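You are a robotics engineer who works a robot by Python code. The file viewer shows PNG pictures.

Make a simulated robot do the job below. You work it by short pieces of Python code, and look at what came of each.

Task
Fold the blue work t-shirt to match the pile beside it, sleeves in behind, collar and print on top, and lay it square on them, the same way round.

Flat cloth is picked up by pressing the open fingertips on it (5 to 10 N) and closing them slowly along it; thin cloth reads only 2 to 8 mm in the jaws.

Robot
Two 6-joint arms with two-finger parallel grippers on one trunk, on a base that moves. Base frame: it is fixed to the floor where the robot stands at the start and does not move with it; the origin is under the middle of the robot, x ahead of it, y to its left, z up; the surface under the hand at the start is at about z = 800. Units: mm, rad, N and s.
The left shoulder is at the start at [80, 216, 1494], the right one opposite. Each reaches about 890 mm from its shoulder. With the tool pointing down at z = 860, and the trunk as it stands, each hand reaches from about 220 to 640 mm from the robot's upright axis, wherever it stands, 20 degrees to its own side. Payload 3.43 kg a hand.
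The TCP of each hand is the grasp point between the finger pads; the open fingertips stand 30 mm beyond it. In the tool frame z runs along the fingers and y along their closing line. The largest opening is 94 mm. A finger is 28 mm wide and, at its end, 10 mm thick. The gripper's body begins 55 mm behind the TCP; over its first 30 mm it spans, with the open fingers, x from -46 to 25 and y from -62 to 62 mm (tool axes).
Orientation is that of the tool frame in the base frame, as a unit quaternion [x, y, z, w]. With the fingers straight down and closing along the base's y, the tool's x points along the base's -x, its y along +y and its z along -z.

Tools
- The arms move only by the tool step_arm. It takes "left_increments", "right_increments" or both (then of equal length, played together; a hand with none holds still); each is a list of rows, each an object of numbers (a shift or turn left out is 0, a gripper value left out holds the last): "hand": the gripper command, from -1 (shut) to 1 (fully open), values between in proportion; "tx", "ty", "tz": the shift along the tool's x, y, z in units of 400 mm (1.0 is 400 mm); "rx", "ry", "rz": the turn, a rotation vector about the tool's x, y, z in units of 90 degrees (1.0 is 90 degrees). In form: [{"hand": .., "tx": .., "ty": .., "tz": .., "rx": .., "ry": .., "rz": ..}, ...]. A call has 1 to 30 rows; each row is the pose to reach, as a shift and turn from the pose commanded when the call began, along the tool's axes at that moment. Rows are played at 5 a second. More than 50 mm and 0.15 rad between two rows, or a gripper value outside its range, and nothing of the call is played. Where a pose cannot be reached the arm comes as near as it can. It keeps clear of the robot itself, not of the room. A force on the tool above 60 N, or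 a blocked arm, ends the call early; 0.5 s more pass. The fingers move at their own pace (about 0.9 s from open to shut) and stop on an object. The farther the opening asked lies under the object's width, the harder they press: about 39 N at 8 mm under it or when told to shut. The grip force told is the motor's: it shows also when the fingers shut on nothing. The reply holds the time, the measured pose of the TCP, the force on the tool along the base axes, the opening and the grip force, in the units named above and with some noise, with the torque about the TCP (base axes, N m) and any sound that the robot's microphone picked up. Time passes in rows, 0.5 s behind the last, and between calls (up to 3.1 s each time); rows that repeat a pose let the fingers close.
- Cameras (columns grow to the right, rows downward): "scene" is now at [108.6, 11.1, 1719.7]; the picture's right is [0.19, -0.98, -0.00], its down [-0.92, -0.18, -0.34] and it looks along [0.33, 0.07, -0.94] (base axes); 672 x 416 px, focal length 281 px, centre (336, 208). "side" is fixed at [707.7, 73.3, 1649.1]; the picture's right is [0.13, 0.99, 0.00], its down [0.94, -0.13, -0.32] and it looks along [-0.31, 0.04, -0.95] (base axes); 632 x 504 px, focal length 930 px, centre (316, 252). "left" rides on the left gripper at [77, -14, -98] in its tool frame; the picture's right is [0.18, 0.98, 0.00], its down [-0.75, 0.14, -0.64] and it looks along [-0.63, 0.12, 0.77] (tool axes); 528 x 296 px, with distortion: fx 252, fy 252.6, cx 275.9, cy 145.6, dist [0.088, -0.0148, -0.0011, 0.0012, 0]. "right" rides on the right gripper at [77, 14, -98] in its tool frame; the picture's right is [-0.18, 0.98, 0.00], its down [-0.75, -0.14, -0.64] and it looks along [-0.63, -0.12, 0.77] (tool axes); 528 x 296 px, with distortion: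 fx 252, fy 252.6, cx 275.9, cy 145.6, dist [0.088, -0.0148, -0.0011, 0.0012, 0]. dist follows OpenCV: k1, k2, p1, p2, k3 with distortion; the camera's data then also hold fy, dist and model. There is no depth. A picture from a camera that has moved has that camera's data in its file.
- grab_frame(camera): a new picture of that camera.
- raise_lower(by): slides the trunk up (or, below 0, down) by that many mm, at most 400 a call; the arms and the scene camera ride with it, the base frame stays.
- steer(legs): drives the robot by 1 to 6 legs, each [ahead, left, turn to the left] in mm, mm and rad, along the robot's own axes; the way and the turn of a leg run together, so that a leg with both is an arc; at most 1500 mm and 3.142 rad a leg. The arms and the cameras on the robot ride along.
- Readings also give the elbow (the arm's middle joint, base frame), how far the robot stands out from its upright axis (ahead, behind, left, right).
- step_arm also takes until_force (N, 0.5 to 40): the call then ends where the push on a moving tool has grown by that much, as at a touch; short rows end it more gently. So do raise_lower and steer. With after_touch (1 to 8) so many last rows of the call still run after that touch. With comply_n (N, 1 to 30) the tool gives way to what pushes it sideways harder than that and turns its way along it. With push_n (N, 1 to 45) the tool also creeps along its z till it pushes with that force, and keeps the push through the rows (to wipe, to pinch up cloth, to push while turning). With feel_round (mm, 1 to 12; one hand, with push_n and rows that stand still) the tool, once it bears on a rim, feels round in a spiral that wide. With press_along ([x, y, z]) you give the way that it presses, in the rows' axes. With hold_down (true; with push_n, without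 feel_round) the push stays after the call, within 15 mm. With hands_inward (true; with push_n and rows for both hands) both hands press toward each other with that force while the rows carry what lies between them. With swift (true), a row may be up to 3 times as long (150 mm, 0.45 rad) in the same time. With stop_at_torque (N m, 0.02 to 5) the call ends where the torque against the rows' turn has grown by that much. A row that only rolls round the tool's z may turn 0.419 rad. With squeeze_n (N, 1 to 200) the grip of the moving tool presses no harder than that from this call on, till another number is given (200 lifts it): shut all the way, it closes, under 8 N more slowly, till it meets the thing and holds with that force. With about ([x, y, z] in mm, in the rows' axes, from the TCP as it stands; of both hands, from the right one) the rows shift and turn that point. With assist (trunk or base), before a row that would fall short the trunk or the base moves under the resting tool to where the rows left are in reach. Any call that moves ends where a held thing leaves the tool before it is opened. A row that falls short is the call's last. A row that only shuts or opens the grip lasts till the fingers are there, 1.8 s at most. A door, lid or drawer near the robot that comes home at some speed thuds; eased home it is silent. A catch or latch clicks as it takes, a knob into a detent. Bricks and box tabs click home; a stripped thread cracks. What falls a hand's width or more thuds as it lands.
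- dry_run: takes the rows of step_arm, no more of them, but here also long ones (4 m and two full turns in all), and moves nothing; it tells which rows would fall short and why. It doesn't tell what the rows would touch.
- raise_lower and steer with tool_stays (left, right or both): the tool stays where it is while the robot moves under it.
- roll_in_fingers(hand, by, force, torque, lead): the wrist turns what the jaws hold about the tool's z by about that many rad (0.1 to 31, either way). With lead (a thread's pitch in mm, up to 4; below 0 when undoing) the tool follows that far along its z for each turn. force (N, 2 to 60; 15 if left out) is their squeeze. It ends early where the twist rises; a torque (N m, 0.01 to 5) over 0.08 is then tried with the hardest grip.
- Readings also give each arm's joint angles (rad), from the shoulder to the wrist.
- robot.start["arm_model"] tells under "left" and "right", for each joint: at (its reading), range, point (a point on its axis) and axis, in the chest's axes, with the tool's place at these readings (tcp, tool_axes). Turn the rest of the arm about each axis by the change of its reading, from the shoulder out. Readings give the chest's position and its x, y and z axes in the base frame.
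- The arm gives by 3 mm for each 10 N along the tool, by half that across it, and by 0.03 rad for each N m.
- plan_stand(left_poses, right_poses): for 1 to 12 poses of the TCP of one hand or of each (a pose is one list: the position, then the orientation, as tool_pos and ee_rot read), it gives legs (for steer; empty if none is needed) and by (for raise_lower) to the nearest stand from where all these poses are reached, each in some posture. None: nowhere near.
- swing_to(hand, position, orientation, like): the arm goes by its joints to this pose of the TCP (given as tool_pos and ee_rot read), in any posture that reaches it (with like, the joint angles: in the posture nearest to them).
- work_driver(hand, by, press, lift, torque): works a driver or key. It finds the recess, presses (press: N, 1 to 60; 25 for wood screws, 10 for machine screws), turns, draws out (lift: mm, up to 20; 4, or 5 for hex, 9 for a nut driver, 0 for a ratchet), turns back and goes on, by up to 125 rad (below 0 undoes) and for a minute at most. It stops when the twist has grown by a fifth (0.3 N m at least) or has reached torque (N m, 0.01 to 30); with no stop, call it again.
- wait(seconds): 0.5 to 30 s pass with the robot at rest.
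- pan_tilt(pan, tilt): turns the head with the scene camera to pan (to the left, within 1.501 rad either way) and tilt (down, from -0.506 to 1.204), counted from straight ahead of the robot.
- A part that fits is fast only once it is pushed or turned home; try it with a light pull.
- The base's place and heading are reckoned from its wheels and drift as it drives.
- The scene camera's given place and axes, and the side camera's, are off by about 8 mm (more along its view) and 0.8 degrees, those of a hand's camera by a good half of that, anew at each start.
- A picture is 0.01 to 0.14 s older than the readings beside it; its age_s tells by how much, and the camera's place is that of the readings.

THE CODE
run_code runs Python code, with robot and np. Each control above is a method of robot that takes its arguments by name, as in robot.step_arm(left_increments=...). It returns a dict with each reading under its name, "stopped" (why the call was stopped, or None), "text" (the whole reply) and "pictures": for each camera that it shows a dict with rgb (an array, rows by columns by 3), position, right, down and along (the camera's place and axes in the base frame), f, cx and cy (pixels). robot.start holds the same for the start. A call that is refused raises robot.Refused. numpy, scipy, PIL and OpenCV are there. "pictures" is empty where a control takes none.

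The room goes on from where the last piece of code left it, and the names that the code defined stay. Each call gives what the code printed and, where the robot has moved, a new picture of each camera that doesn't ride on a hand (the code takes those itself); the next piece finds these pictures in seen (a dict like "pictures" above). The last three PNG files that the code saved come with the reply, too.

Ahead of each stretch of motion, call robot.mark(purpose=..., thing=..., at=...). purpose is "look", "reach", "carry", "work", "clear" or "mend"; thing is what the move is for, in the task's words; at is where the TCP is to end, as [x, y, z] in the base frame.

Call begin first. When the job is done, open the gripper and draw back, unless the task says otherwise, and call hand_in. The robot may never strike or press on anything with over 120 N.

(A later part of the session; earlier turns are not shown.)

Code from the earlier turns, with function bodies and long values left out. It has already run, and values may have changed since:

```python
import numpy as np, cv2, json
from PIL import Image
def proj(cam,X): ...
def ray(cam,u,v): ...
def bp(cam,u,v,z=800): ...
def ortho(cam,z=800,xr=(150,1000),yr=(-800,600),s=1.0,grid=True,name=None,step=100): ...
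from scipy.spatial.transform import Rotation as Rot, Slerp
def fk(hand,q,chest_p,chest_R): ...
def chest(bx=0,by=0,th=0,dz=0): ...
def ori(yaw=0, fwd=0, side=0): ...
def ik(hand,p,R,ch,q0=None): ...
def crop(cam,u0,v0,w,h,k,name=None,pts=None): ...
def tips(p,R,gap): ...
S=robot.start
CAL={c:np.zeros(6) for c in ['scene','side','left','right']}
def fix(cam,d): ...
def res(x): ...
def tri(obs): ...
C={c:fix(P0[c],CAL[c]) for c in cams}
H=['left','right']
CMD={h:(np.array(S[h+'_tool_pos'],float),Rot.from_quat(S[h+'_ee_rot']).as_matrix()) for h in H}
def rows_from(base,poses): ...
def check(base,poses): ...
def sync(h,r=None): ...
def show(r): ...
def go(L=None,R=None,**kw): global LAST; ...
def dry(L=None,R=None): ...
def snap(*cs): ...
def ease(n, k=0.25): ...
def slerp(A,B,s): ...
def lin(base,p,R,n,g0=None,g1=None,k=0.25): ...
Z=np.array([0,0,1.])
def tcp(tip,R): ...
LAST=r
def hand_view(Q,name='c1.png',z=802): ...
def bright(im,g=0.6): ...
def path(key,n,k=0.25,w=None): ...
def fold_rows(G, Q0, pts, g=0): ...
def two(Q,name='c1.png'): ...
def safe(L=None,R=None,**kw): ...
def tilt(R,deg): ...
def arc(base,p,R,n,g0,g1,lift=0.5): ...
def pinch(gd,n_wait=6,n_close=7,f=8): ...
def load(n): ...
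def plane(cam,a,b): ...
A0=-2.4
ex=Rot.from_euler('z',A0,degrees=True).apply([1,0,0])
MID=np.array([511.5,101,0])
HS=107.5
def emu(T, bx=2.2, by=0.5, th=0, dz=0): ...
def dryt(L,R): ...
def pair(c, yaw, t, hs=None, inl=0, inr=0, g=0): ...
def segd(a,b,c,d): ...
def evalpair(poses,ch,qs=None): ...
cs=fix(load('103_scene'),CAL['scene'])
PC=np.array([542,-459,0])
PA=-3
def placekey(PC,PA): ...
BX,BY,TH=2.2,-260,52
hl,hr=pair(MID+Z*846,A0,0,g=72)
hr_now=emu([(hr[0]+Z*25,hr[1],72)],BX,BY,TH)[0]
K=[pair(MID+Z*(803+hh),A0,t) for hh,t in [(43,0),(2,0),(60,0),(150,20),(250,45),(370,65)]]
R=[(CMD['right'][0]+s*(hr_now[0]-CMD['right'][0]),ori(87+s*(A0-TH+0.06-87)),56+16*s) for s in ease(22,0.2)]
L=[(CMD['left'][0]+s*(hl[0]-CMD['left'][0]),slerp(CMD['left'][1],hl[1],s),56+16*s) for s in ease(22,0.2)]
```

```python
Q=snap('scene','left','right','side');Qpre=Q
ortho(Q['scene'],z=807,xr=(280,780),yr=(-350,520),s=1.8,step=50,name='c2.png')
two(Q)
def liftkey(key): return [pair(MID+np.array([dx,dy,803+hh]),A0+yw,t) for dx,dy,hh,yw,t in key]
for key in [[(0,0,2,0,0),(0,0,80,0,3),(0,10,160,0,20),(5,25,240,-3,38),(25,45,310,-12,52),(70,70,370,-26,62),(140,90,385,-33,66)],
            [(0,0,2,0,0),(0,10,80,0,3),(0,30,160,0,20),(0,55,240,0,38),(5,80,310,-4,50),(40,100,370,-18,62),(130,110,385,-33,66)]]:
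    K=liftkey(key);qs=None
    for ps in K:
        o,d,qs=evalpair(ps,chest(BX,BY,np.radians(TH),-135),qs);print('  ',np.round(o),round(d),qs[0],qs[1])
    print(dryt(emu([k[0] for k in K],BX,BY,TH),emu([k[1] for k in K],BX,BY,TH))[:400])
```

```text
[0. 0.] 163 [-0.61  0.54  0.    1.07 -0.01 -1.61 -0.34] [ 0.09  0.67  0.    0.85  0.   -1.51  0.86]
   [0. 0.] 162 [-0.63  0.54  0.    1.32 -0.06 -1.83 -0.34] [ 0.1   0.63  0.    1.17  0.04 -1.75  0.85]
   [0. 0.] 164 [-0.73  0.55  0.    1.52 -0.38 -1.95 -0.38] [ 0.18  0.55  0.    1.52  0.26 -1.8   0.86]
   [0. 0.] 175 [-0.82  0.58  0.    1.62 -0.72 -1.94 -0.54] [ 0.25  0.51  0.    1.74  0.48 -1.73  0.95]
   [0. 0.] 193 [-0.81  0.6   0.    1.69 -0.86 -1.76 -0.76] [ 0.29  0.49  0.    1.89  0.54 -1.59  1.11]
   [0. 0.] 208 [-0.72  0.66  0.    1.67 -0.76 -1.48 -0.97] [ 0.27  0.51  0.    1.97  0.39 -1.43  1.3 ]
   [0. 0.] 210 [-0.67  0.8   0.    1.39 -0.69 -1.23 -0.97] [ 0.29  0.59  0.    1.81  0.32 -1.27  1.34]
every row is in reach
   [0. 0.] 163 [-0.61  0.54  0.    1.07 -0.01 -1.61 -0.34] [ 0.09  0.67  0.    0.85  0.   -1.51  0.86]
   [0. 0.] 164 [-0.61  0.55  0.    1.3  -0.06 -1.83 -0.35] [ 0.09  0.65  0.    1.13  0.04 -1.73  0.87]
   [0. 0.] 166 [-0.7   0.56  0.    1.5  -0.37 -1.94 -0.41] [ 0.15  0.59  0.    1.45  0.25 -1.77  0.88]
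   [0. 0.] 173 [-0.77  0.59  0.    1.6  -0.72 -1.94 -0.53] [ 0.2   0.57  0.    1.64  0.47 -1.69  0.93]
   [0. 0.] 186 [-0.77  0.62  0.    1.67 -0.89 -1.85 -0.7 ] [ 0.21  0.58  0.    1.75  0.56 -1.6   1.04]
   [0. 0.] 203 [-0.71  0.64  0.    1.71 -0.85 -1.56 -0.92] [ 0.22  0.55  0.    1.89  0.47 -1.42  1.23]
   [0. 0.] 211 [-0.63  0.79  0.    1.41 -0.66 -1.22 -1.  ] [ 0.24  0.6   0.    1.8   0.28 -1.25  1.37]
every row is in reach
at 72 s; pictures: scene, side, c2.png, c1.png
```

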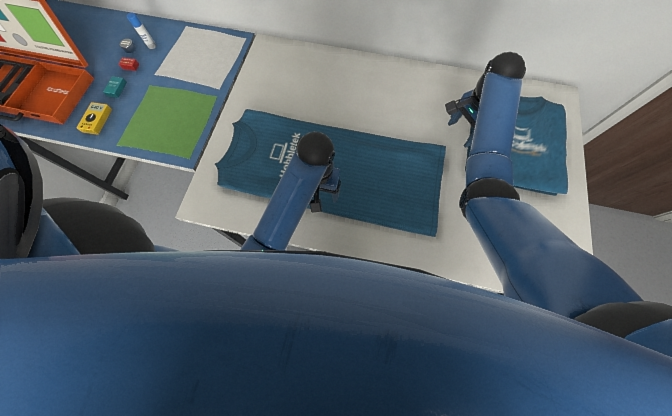

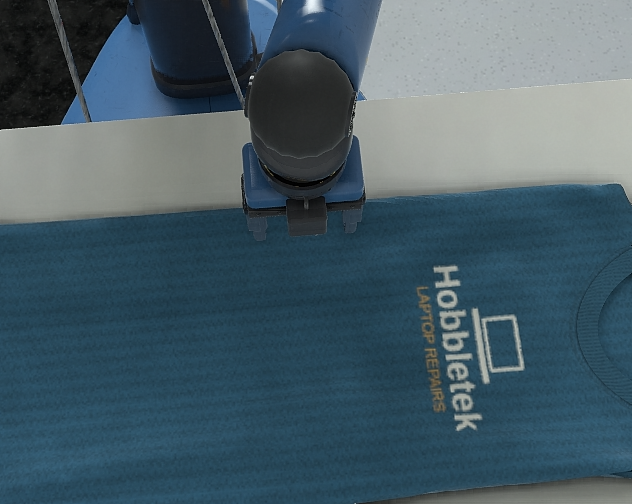

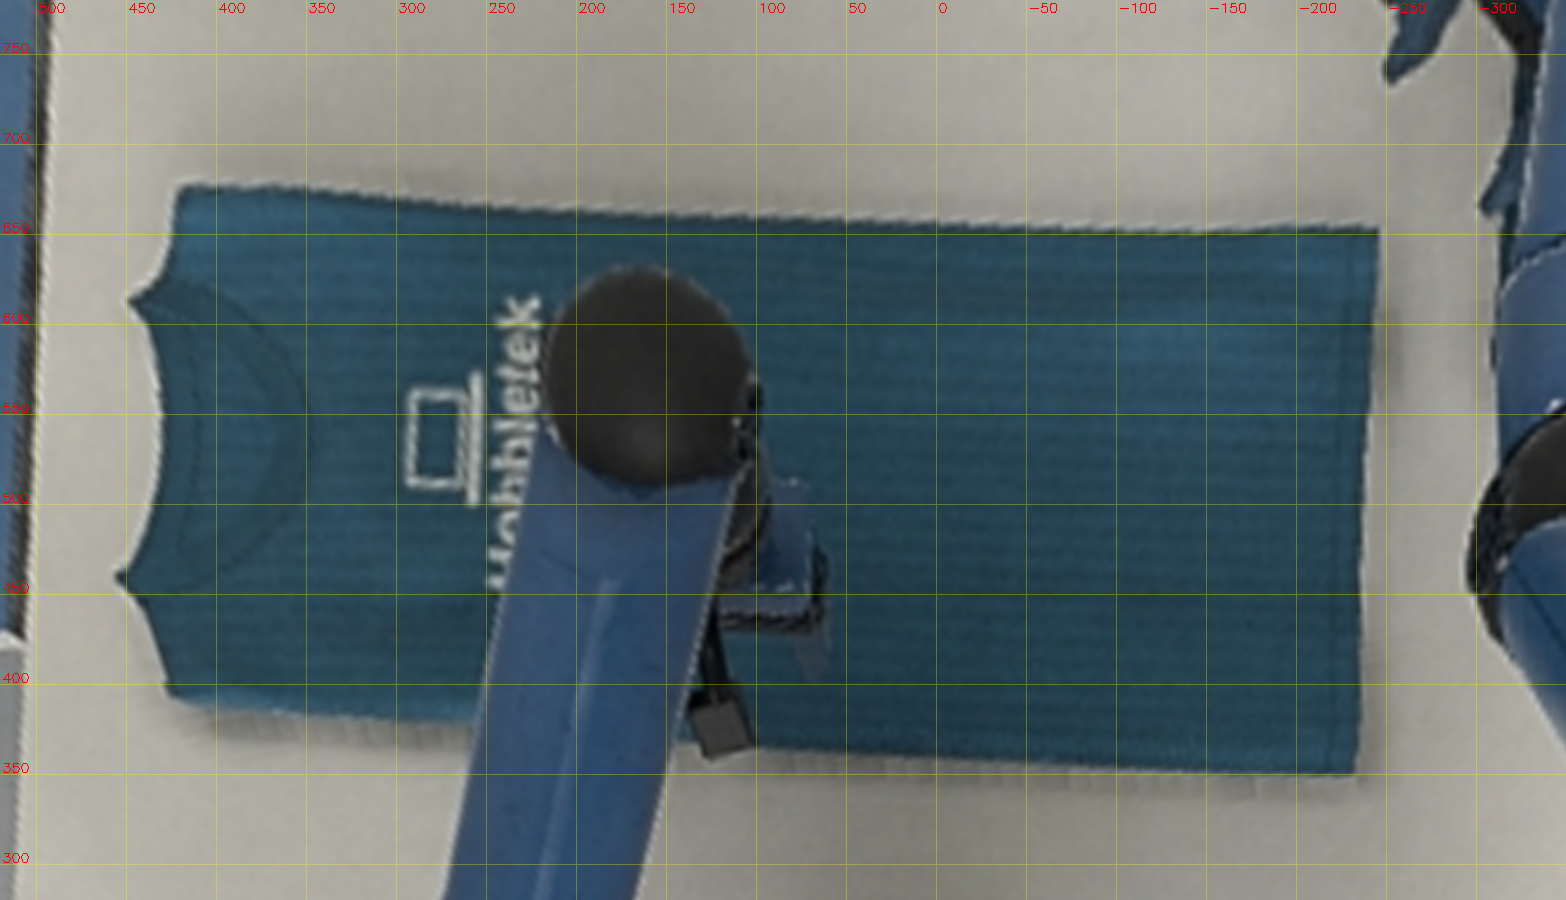

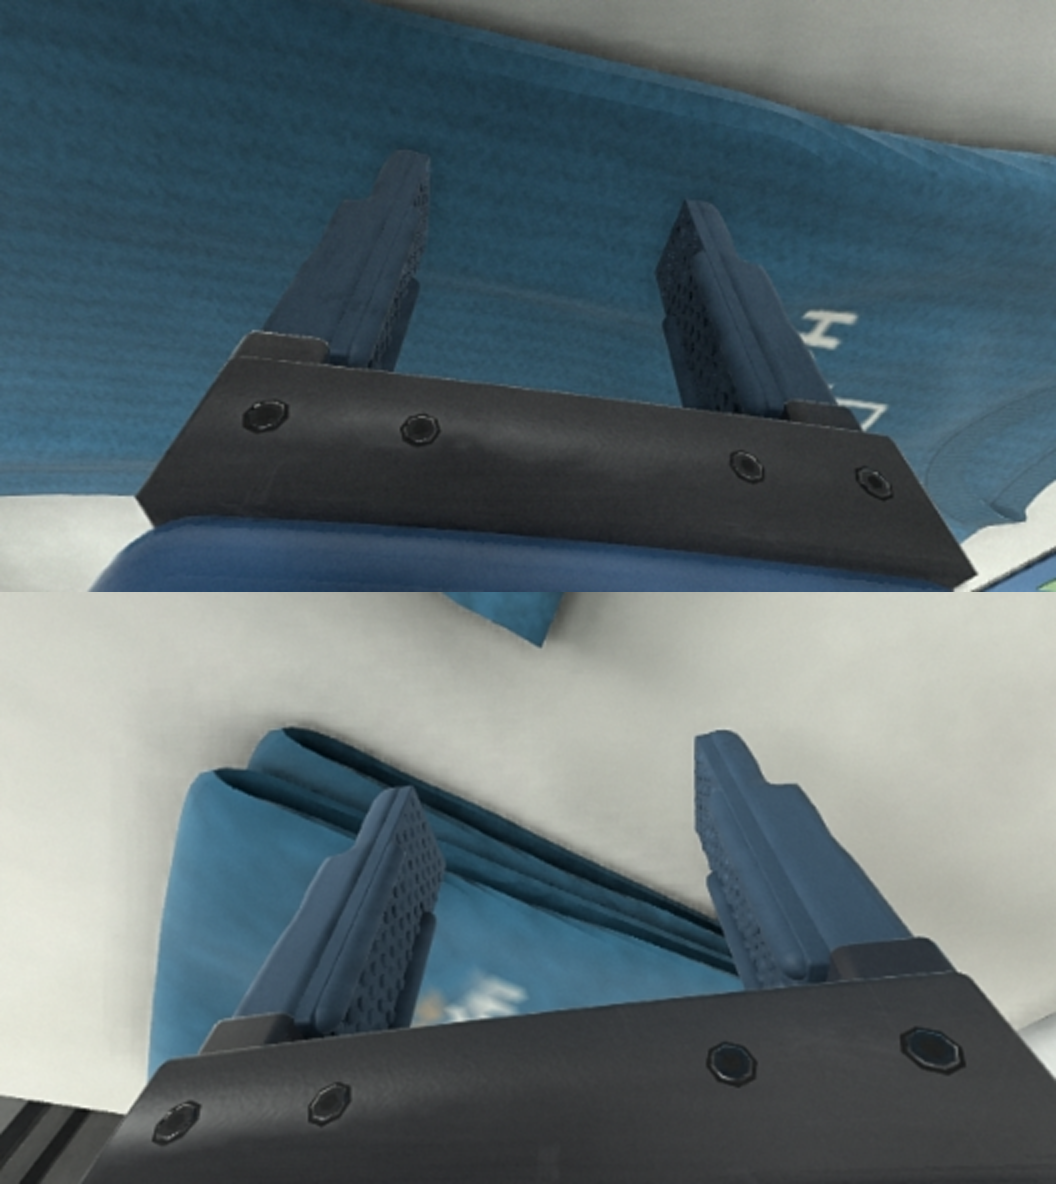

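```python
def leg_to(bx,by,th):
    x0,y0,t0=LAST['robot x, y, heading']; d=Rot.from_euler('z',-t0).apply([bx-x0,by-y0,0])[:2]; a=np.radians(th)-t0
    V=np.array([[np.sin(a),-(1-np.cos(a))],[1-np.cos(a),np.sin(a)]])/a
    return [float(v) for v in np.linalg.solve(V,d)]+[float(a)]
leg=leg_to(BX,BY,TH);print(leg)
robot.mark(purpose='reach',thing='blue work t-shirt, middle fold line',at=[619,96,838])
r=robot.steer(legs=[leg],tool_stays='left');LAST=r
print(r['text'])
Q=snap('scene','left','right','side');two(Q)
ortho(Q['scene'],z=807,xr=(280,780),yr=(-350,520),s=1.8,step=50,name='c2.png');
```

```text
[-118.32325042690813, -242.29106809375003, 0.9065712110370514]
t: 79.8
left_tool_pos: [402.4, 110.4, 873.5]
left_ee_rot: [0.018, 1.0, 0.0, 0.0]
left_force: [0.7, -0.1, 4.0]
left_wrist_torque: [0.07, 0.04, 0.01]
left_finger_gap: 72.3
left_gripper_force: 0.1
left_joint angles: [-0.581, 0.545, 0.0, 1.18, 0.005, -1.714, -0.363]
left_elbow: [87.0, 9.0, 1068.0]
right_tool_pos: [616.3, 100.9, 897.3]
right_ee_rot: [0.017, 1.0, 0.003, -0.001]
right_force: [0.9, 0.8, 0.5]
right_wrist_torque: [0.01, 0.15, 0.07]
right_finger_gap: 73.3
right_gripper_force: 0.1
right_joint angles: [0.07, 0.674, 0.0, 1.037, -0.005, -1.7, 0.874]
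right_elbow: [390.0, -136.0, 1099.0]
trunk travel left (down, up): [-690.0, 150.0]
robot x, y, heading: [0.6, -254.7, 0.904]
stands out: [710.0, 380.0, 380.0, 330.0]
chest position: [16.8, -259.4, 1361.4]
chest axes: [[0.6142, 0.7891, -0.0062], [-0.789, 0.6143, 0.0109], [0.0124, -0.0018, 0.9999]]
head pan, tilt: [0.19, 1.215]
at 80 s; pictures: scene, side, c1.png, c2.png
```

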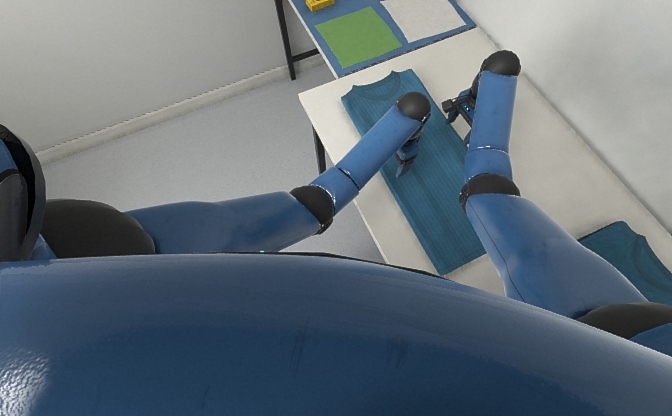

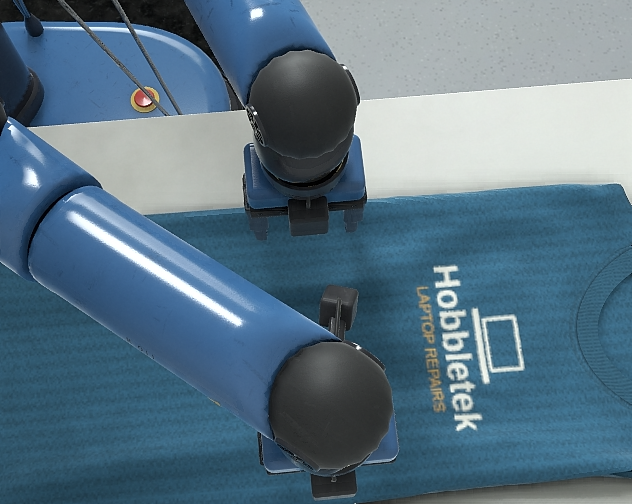

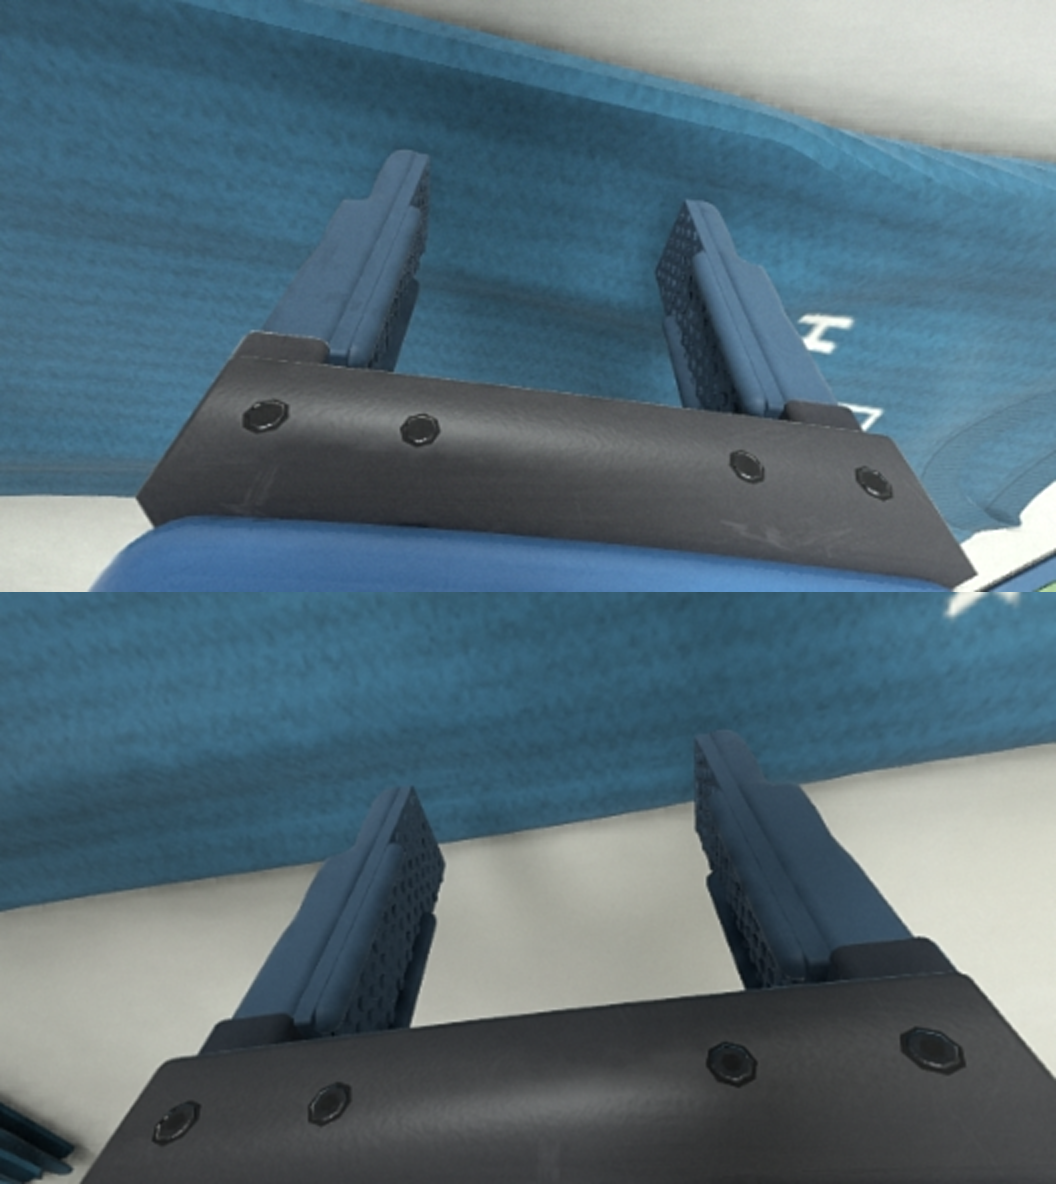

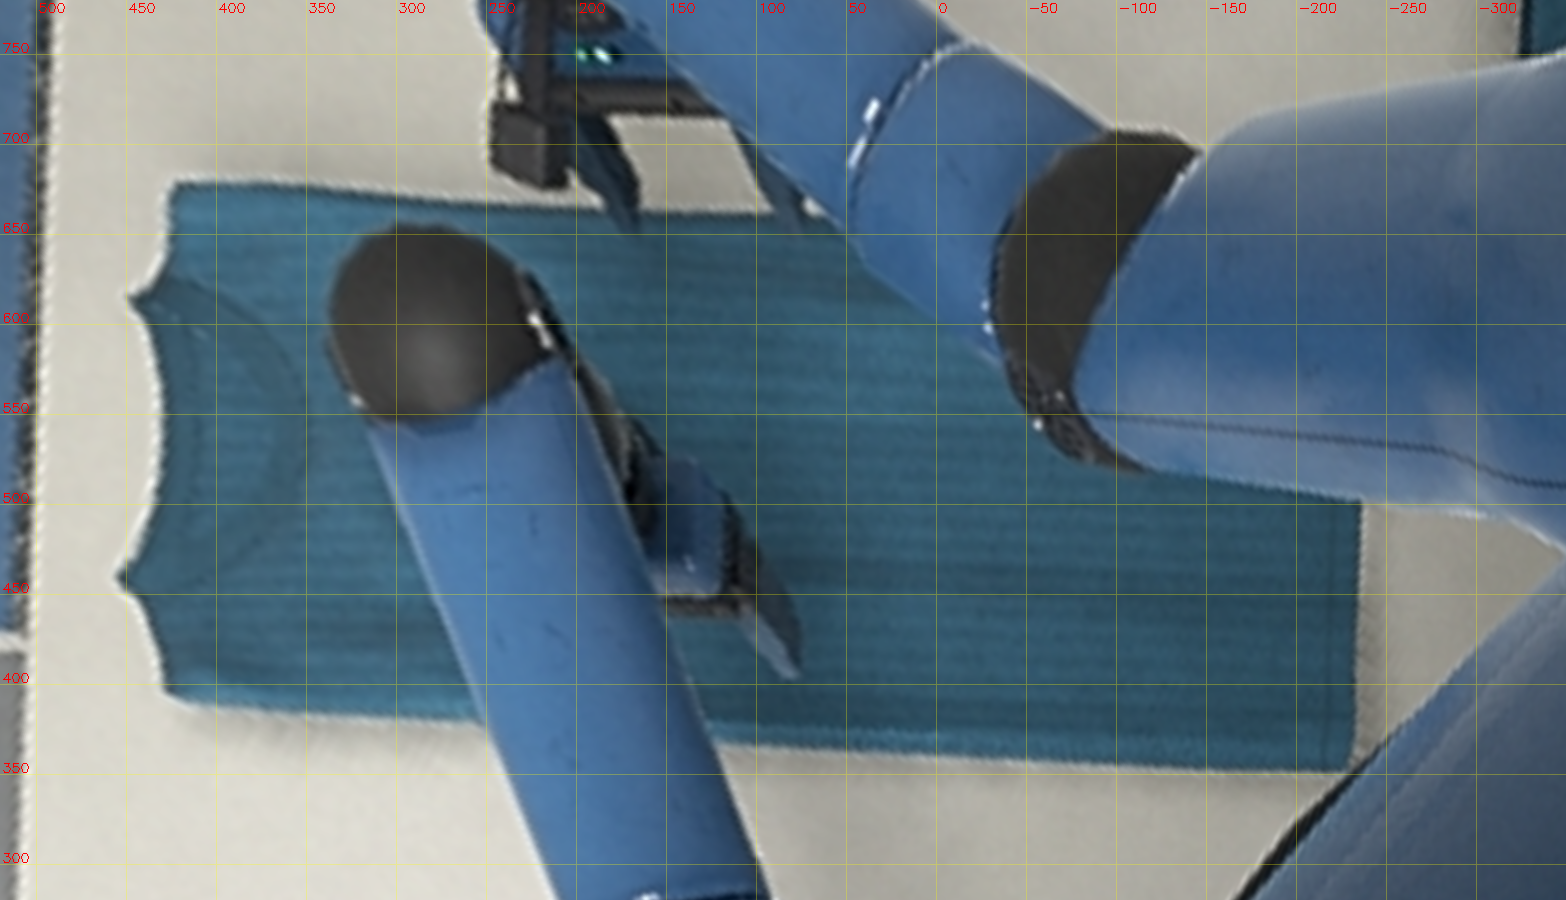

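```python
A0=-2.8
ex=Rot.from_euler('z',A0,degrees=True).apply([1,0,0]);ey=Rot.from_euler('z',A0,degrees=True).apply([0,1,0])
MID=np.array([513.5,103,0])
for h in H:
    sync(h); CMD[h]=(CMD[h][0]+np.array([1.0,1.2,2.0]),CMD[h][1])
hl,hr=pair(MID+Z*816,A0,0,g=72)
r=safe(lin(CMD['left'],hl[0],hl[1],5,72,72),lin(CMD['right'],hr[0],hr[1],5,72,72))
r=pinch({'left':72,'right':72},n_wait=6,n_close=9,f=9)
Q=snap('scene','left','right','side');two(Q)
```

```text
[(np.float64(7.4), 0.003), (np.float64(13.3), 0.004)]
every row is in reach
stopped: None t 82.5 trunk [-690.0, 150.0] base [0.6, -254.6, 0.904]
left [403.6, 108.1, 844.2] cmd [406.13 108.25 846.  ] dang 0.005 F [0.6, -1.4, 3.2] gap 72.3 0.0 elbow [89.0, 9.0, 1070.0]
right [618.8, 97.3, 844.7] cmd [620.87  97.75 846.  ] dang 0.006 F [1.3, 2.8, -1.7] gap 72.2 0.0 elbow [394.0, -135.0, 1103.0]
left joints allow a turn about the tool's z of: [2.618, -3.316]
right joints allow a turn about the tool's z of: [2.094, -3.84]
stopped: None t 89.9 trunk [-690.0, 150.0] base [0.6, -254.6, 0.904]
left [402.6, 106.7, 834.7] cmd [406.13 108.25 846.  ] dang 0.008 F [1.6, 0.6, 8.7] gap 10.1 33.3 elbow [88.0, 8.0, 1069.0]
right [618.6, 96.8, 834.8] cmd [620.87  97.75 846.  ] dang 0.006 F [-2.1, 2.9, 9.9] gap 8.3 34.5 elbow [396.0, -132.0, 1106.0]
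left joints allow a turn about the tool's z of: [2.618, -3.316]
right joints allow a turn about the tool's z of: [2.094, -3.84]
at 90 s; pictures: scene, side, c1.png
```

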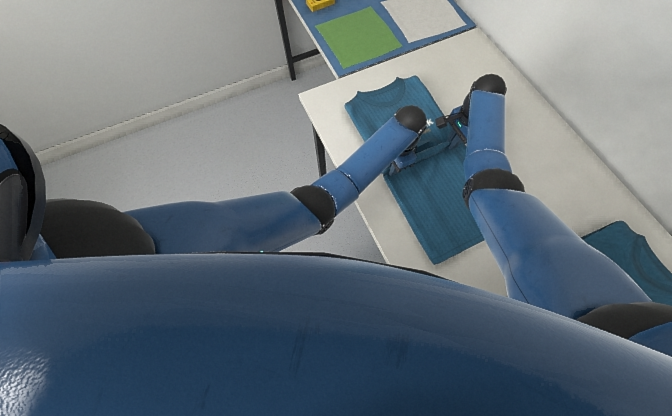

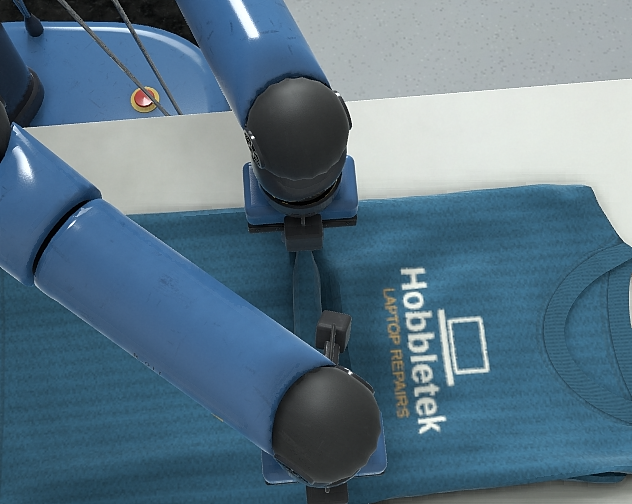

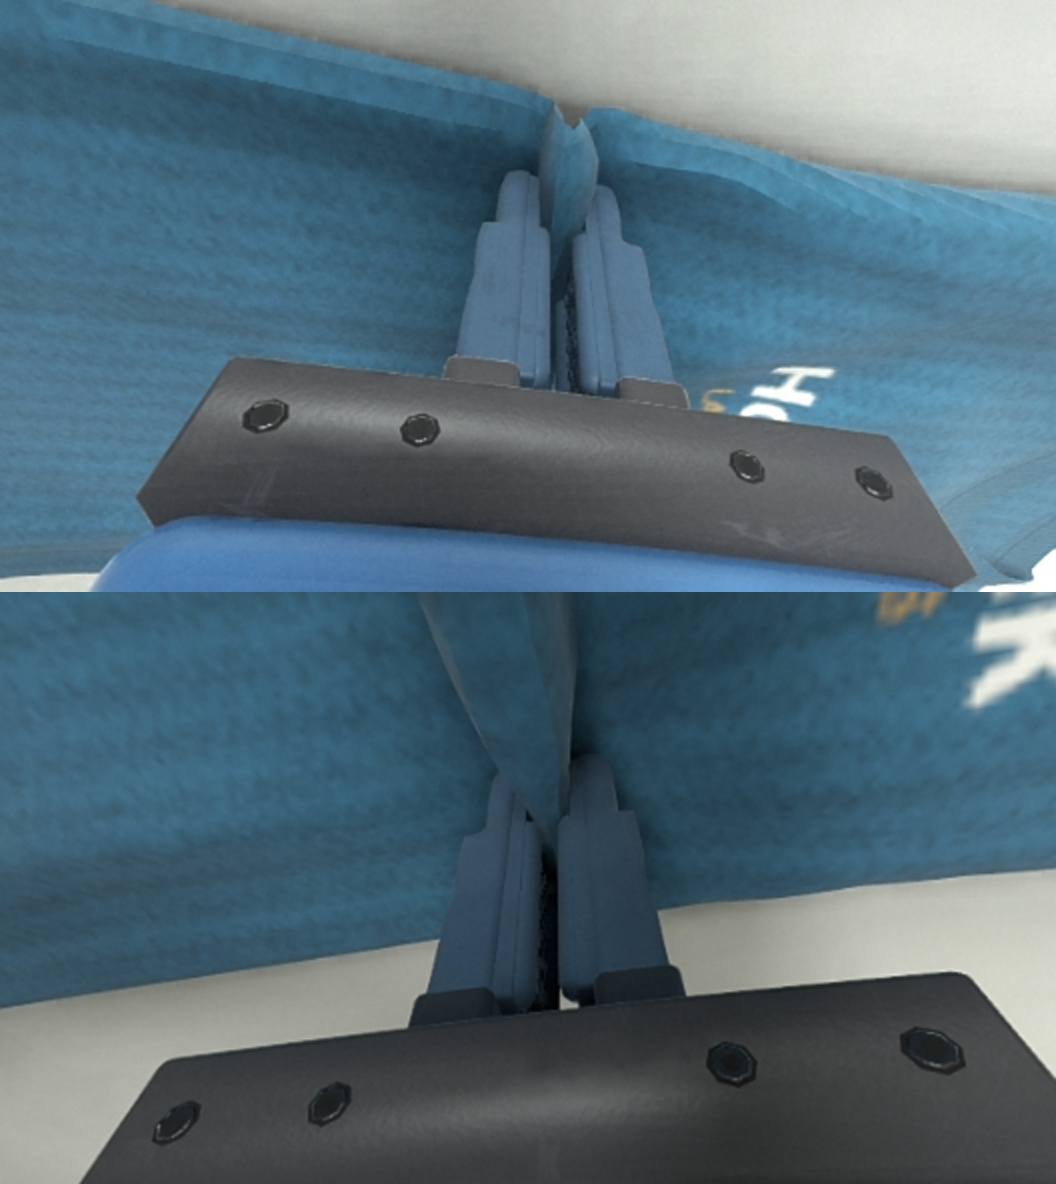

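```python
for h,ps in zip(H,pair(MID+Z*803.5,A0,0)): CMD[h]=(ps[0],CMD[h][1])
key=[(0,0,1,0,0),(0,10,60,0,2),(0,40,150,0,18),(0,78,235,0,36),(5,115,310,-4,50),(35,158,365,-17,60),(80,190,378,-31.7,64)]
pts=path(key,27,k=0.2,w=[1,1,1,2,0])
K=[pair(MID+np.array([dx,dy,803+hh]),A0+yw,t,hs=HS+min(1.5,hh/40)) for dx,dy,hh,yw,t in pts]
qs=None
for ps in K[::4]+K[-1:]:
    o,d,qs=evalpair(ps,chest(0.6,-254.6,0.904,-135),qs);print(np.round(o),round(d),end=' | ')
robot.mark(purpose='carry',thing='blue work t-shirt, lift at the middle so that it folds in half',at=list(K[-1][1][0]))
r=safe([k[0] for k in K],[k[1] for k in K])
Q=snap('scene','left','right','side');two(Q)
```

```text
[0. 0.] 163 | [0. 0.] 166 | [0. 0.] 168 | [0. 0.] 175 | [0. 0.] 186 | [0. 0.] 204 | [0. 0.] 216 | [0. 0.] 217 | [(np.float64(24.4), 0.082), (np.float64(20.5), 0.082)]
every row is in reach
stopped: None t 96.1 trunk [-690.0, 150.0] base [0.6, -254.6, 0.904]
left [485.9, 331.8, 1192.2] cmd [ 488.4   332.52 1194.15] dang 0.007 F [-0.6, -0.2, 3.0] gap 9.1 29.9 elbow [122.0, 60.0, 1116.0]
right [665.7, 207.6, 1190.6] cmd [ 668.06  209.04 1194.15] dang 0.004 F [-4.0, 3.1, -1.4] gap 7.8 33.0 elbow [380.0, -137.0, 1092.0]
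left joints allow a turn about the tool's z of: [1.745, -4.014]
right joints allow a turn about the tool's z of: [1.396, -4.363]
at 96 s; pictures: scene, side, c1.png
```

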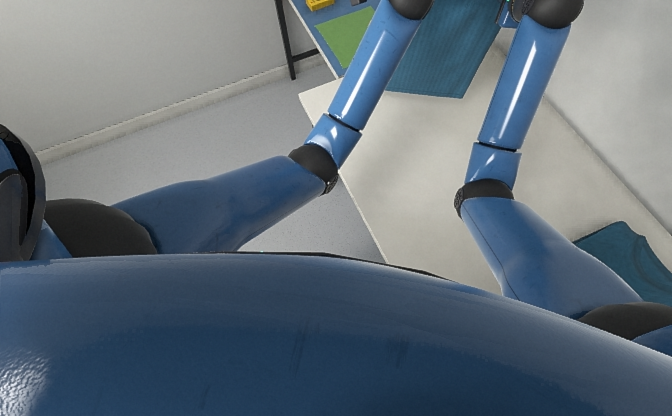

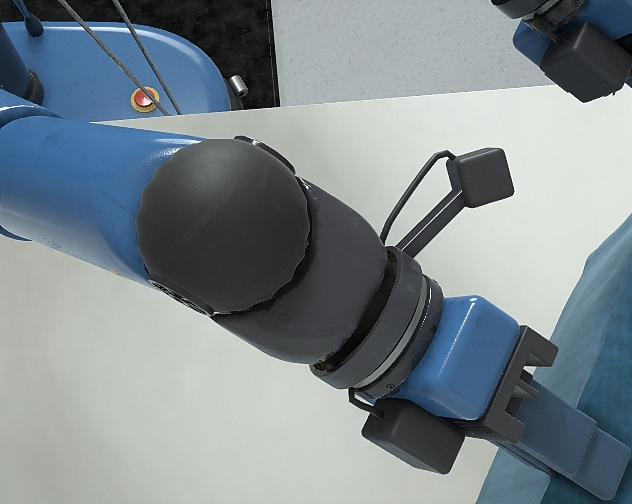

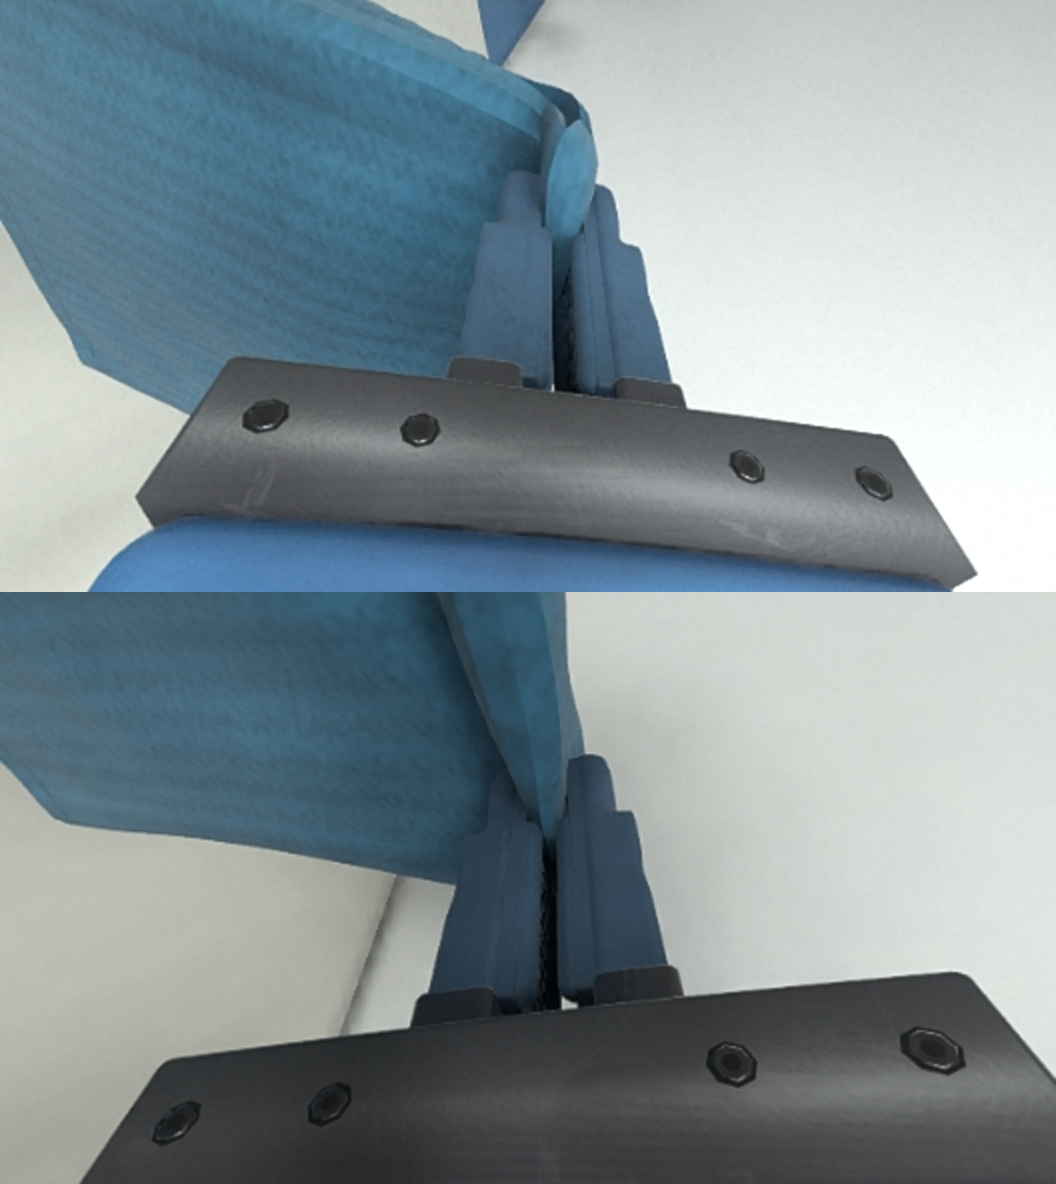

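```python
print(tri([(Q['scene'],(462,98)),(Q['right'],(28,114))]))
print(tri([(Q['scene'],(385,91)),(Q['left'],(40,181))]))
cs=fix(load('049_scene'),CAL['scene'])
Image.fromarray(np.hstack([crop(cs,455,160,60,50,12),crop(Qpre['right'],80,55,100,50,12)])).save('c1.png')
Image.fromarray(bright(crop(Q['scene'],360,0,180,120,7),0.7)).save('c2.png')
```

```text
(array([703.93, 198.19, 868.55]), [array([-0.62, -0.05]), array([1.25, 1.6 ])])
(array([ 458.65,  244.78, 1044.95]), [array([ 13.45, -19.95]), array([-2284.1, -2561.4])])
at 96 s; pictures: c1.png, c2.png
```

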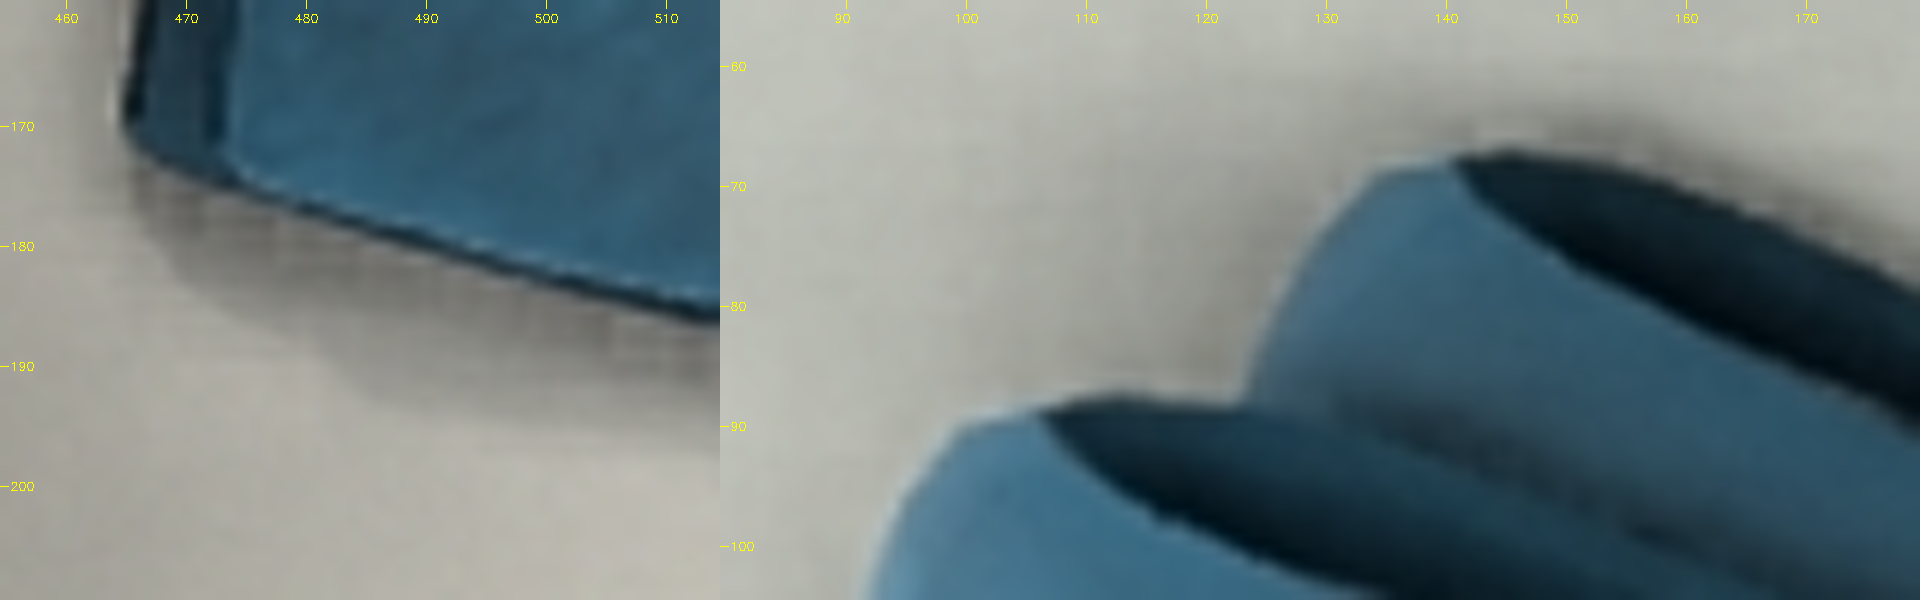

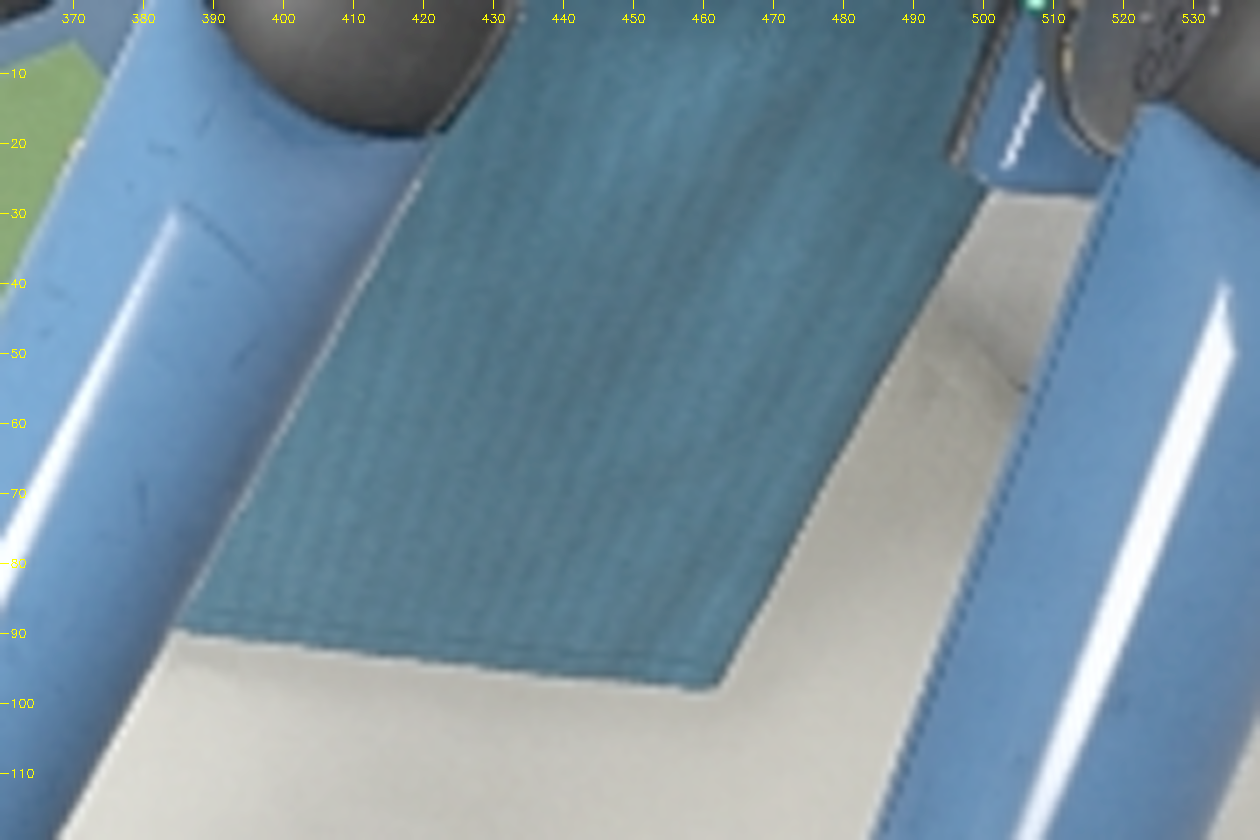

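```python
print(tri([(cs,(474,173.5)),(Qpre['right'],(105.5,89))]),tri([(cs,(466.3,171.5)),(Qpre['right'],(140.5,68))]))
robot.mark(purpose='carry',thing='blue work t-shirt to the pile',at=[763,-573,1194])
b0=np.array(LAST['robot x, y, heading'])
r=robot.steer(legs=[[0,0,float(np.radians(-6)-b0[2])]]);LAST=r
b1=np.array(r['robot x, y, heading'])
Rz=Rot.from_euler('z',b1[2]-b0[2]).as_matrix()
for h in H: CMD[h]=(Rz@(CMD[h][0]-np.r_[b0[:2],0])+np.r_[b1[:2],0],Rz@CMD[h][1])
show(r)
Q=snap('scene','left','right','side');two(Q)
ortho(Q['scene'],z=830,xr=(450,1000),yr=(-720,-220),s=2,step=50,name='c2.png');
```

```text
(array([ 558.18, -327.39,  826.37]), [array([-0.27,  0.08]), array([-0.01,  1.17])]) (array([ 571.8 , -312.34,  808.2 ]), [array([-0.2 ,  0.04]), array([-0.08,  0.85])])
stopped: None t 99.5 trunk [-690.0, 150.0] base [-1.8, -257.5, -0.108]
left [757.0, -359.1, 1191.6] cmd [ 754.63 -359.83 1194.15] dang 0.008 F [-0.3, -1.8, 2.0] gap 8.6 27.8 elbow [331.0, -200.0, 1117.0]
right [746.2, -577.8, 1190.0] cmd [ 745.18 -577.63 1194.15] dang 0.007 F [3.0, 2.0, 0.2] gap 7.8 32.2 elbow [298.0, -523.0, 1090.0]
at 100 s; pictures: scene, side, c1.png, c2.png
```

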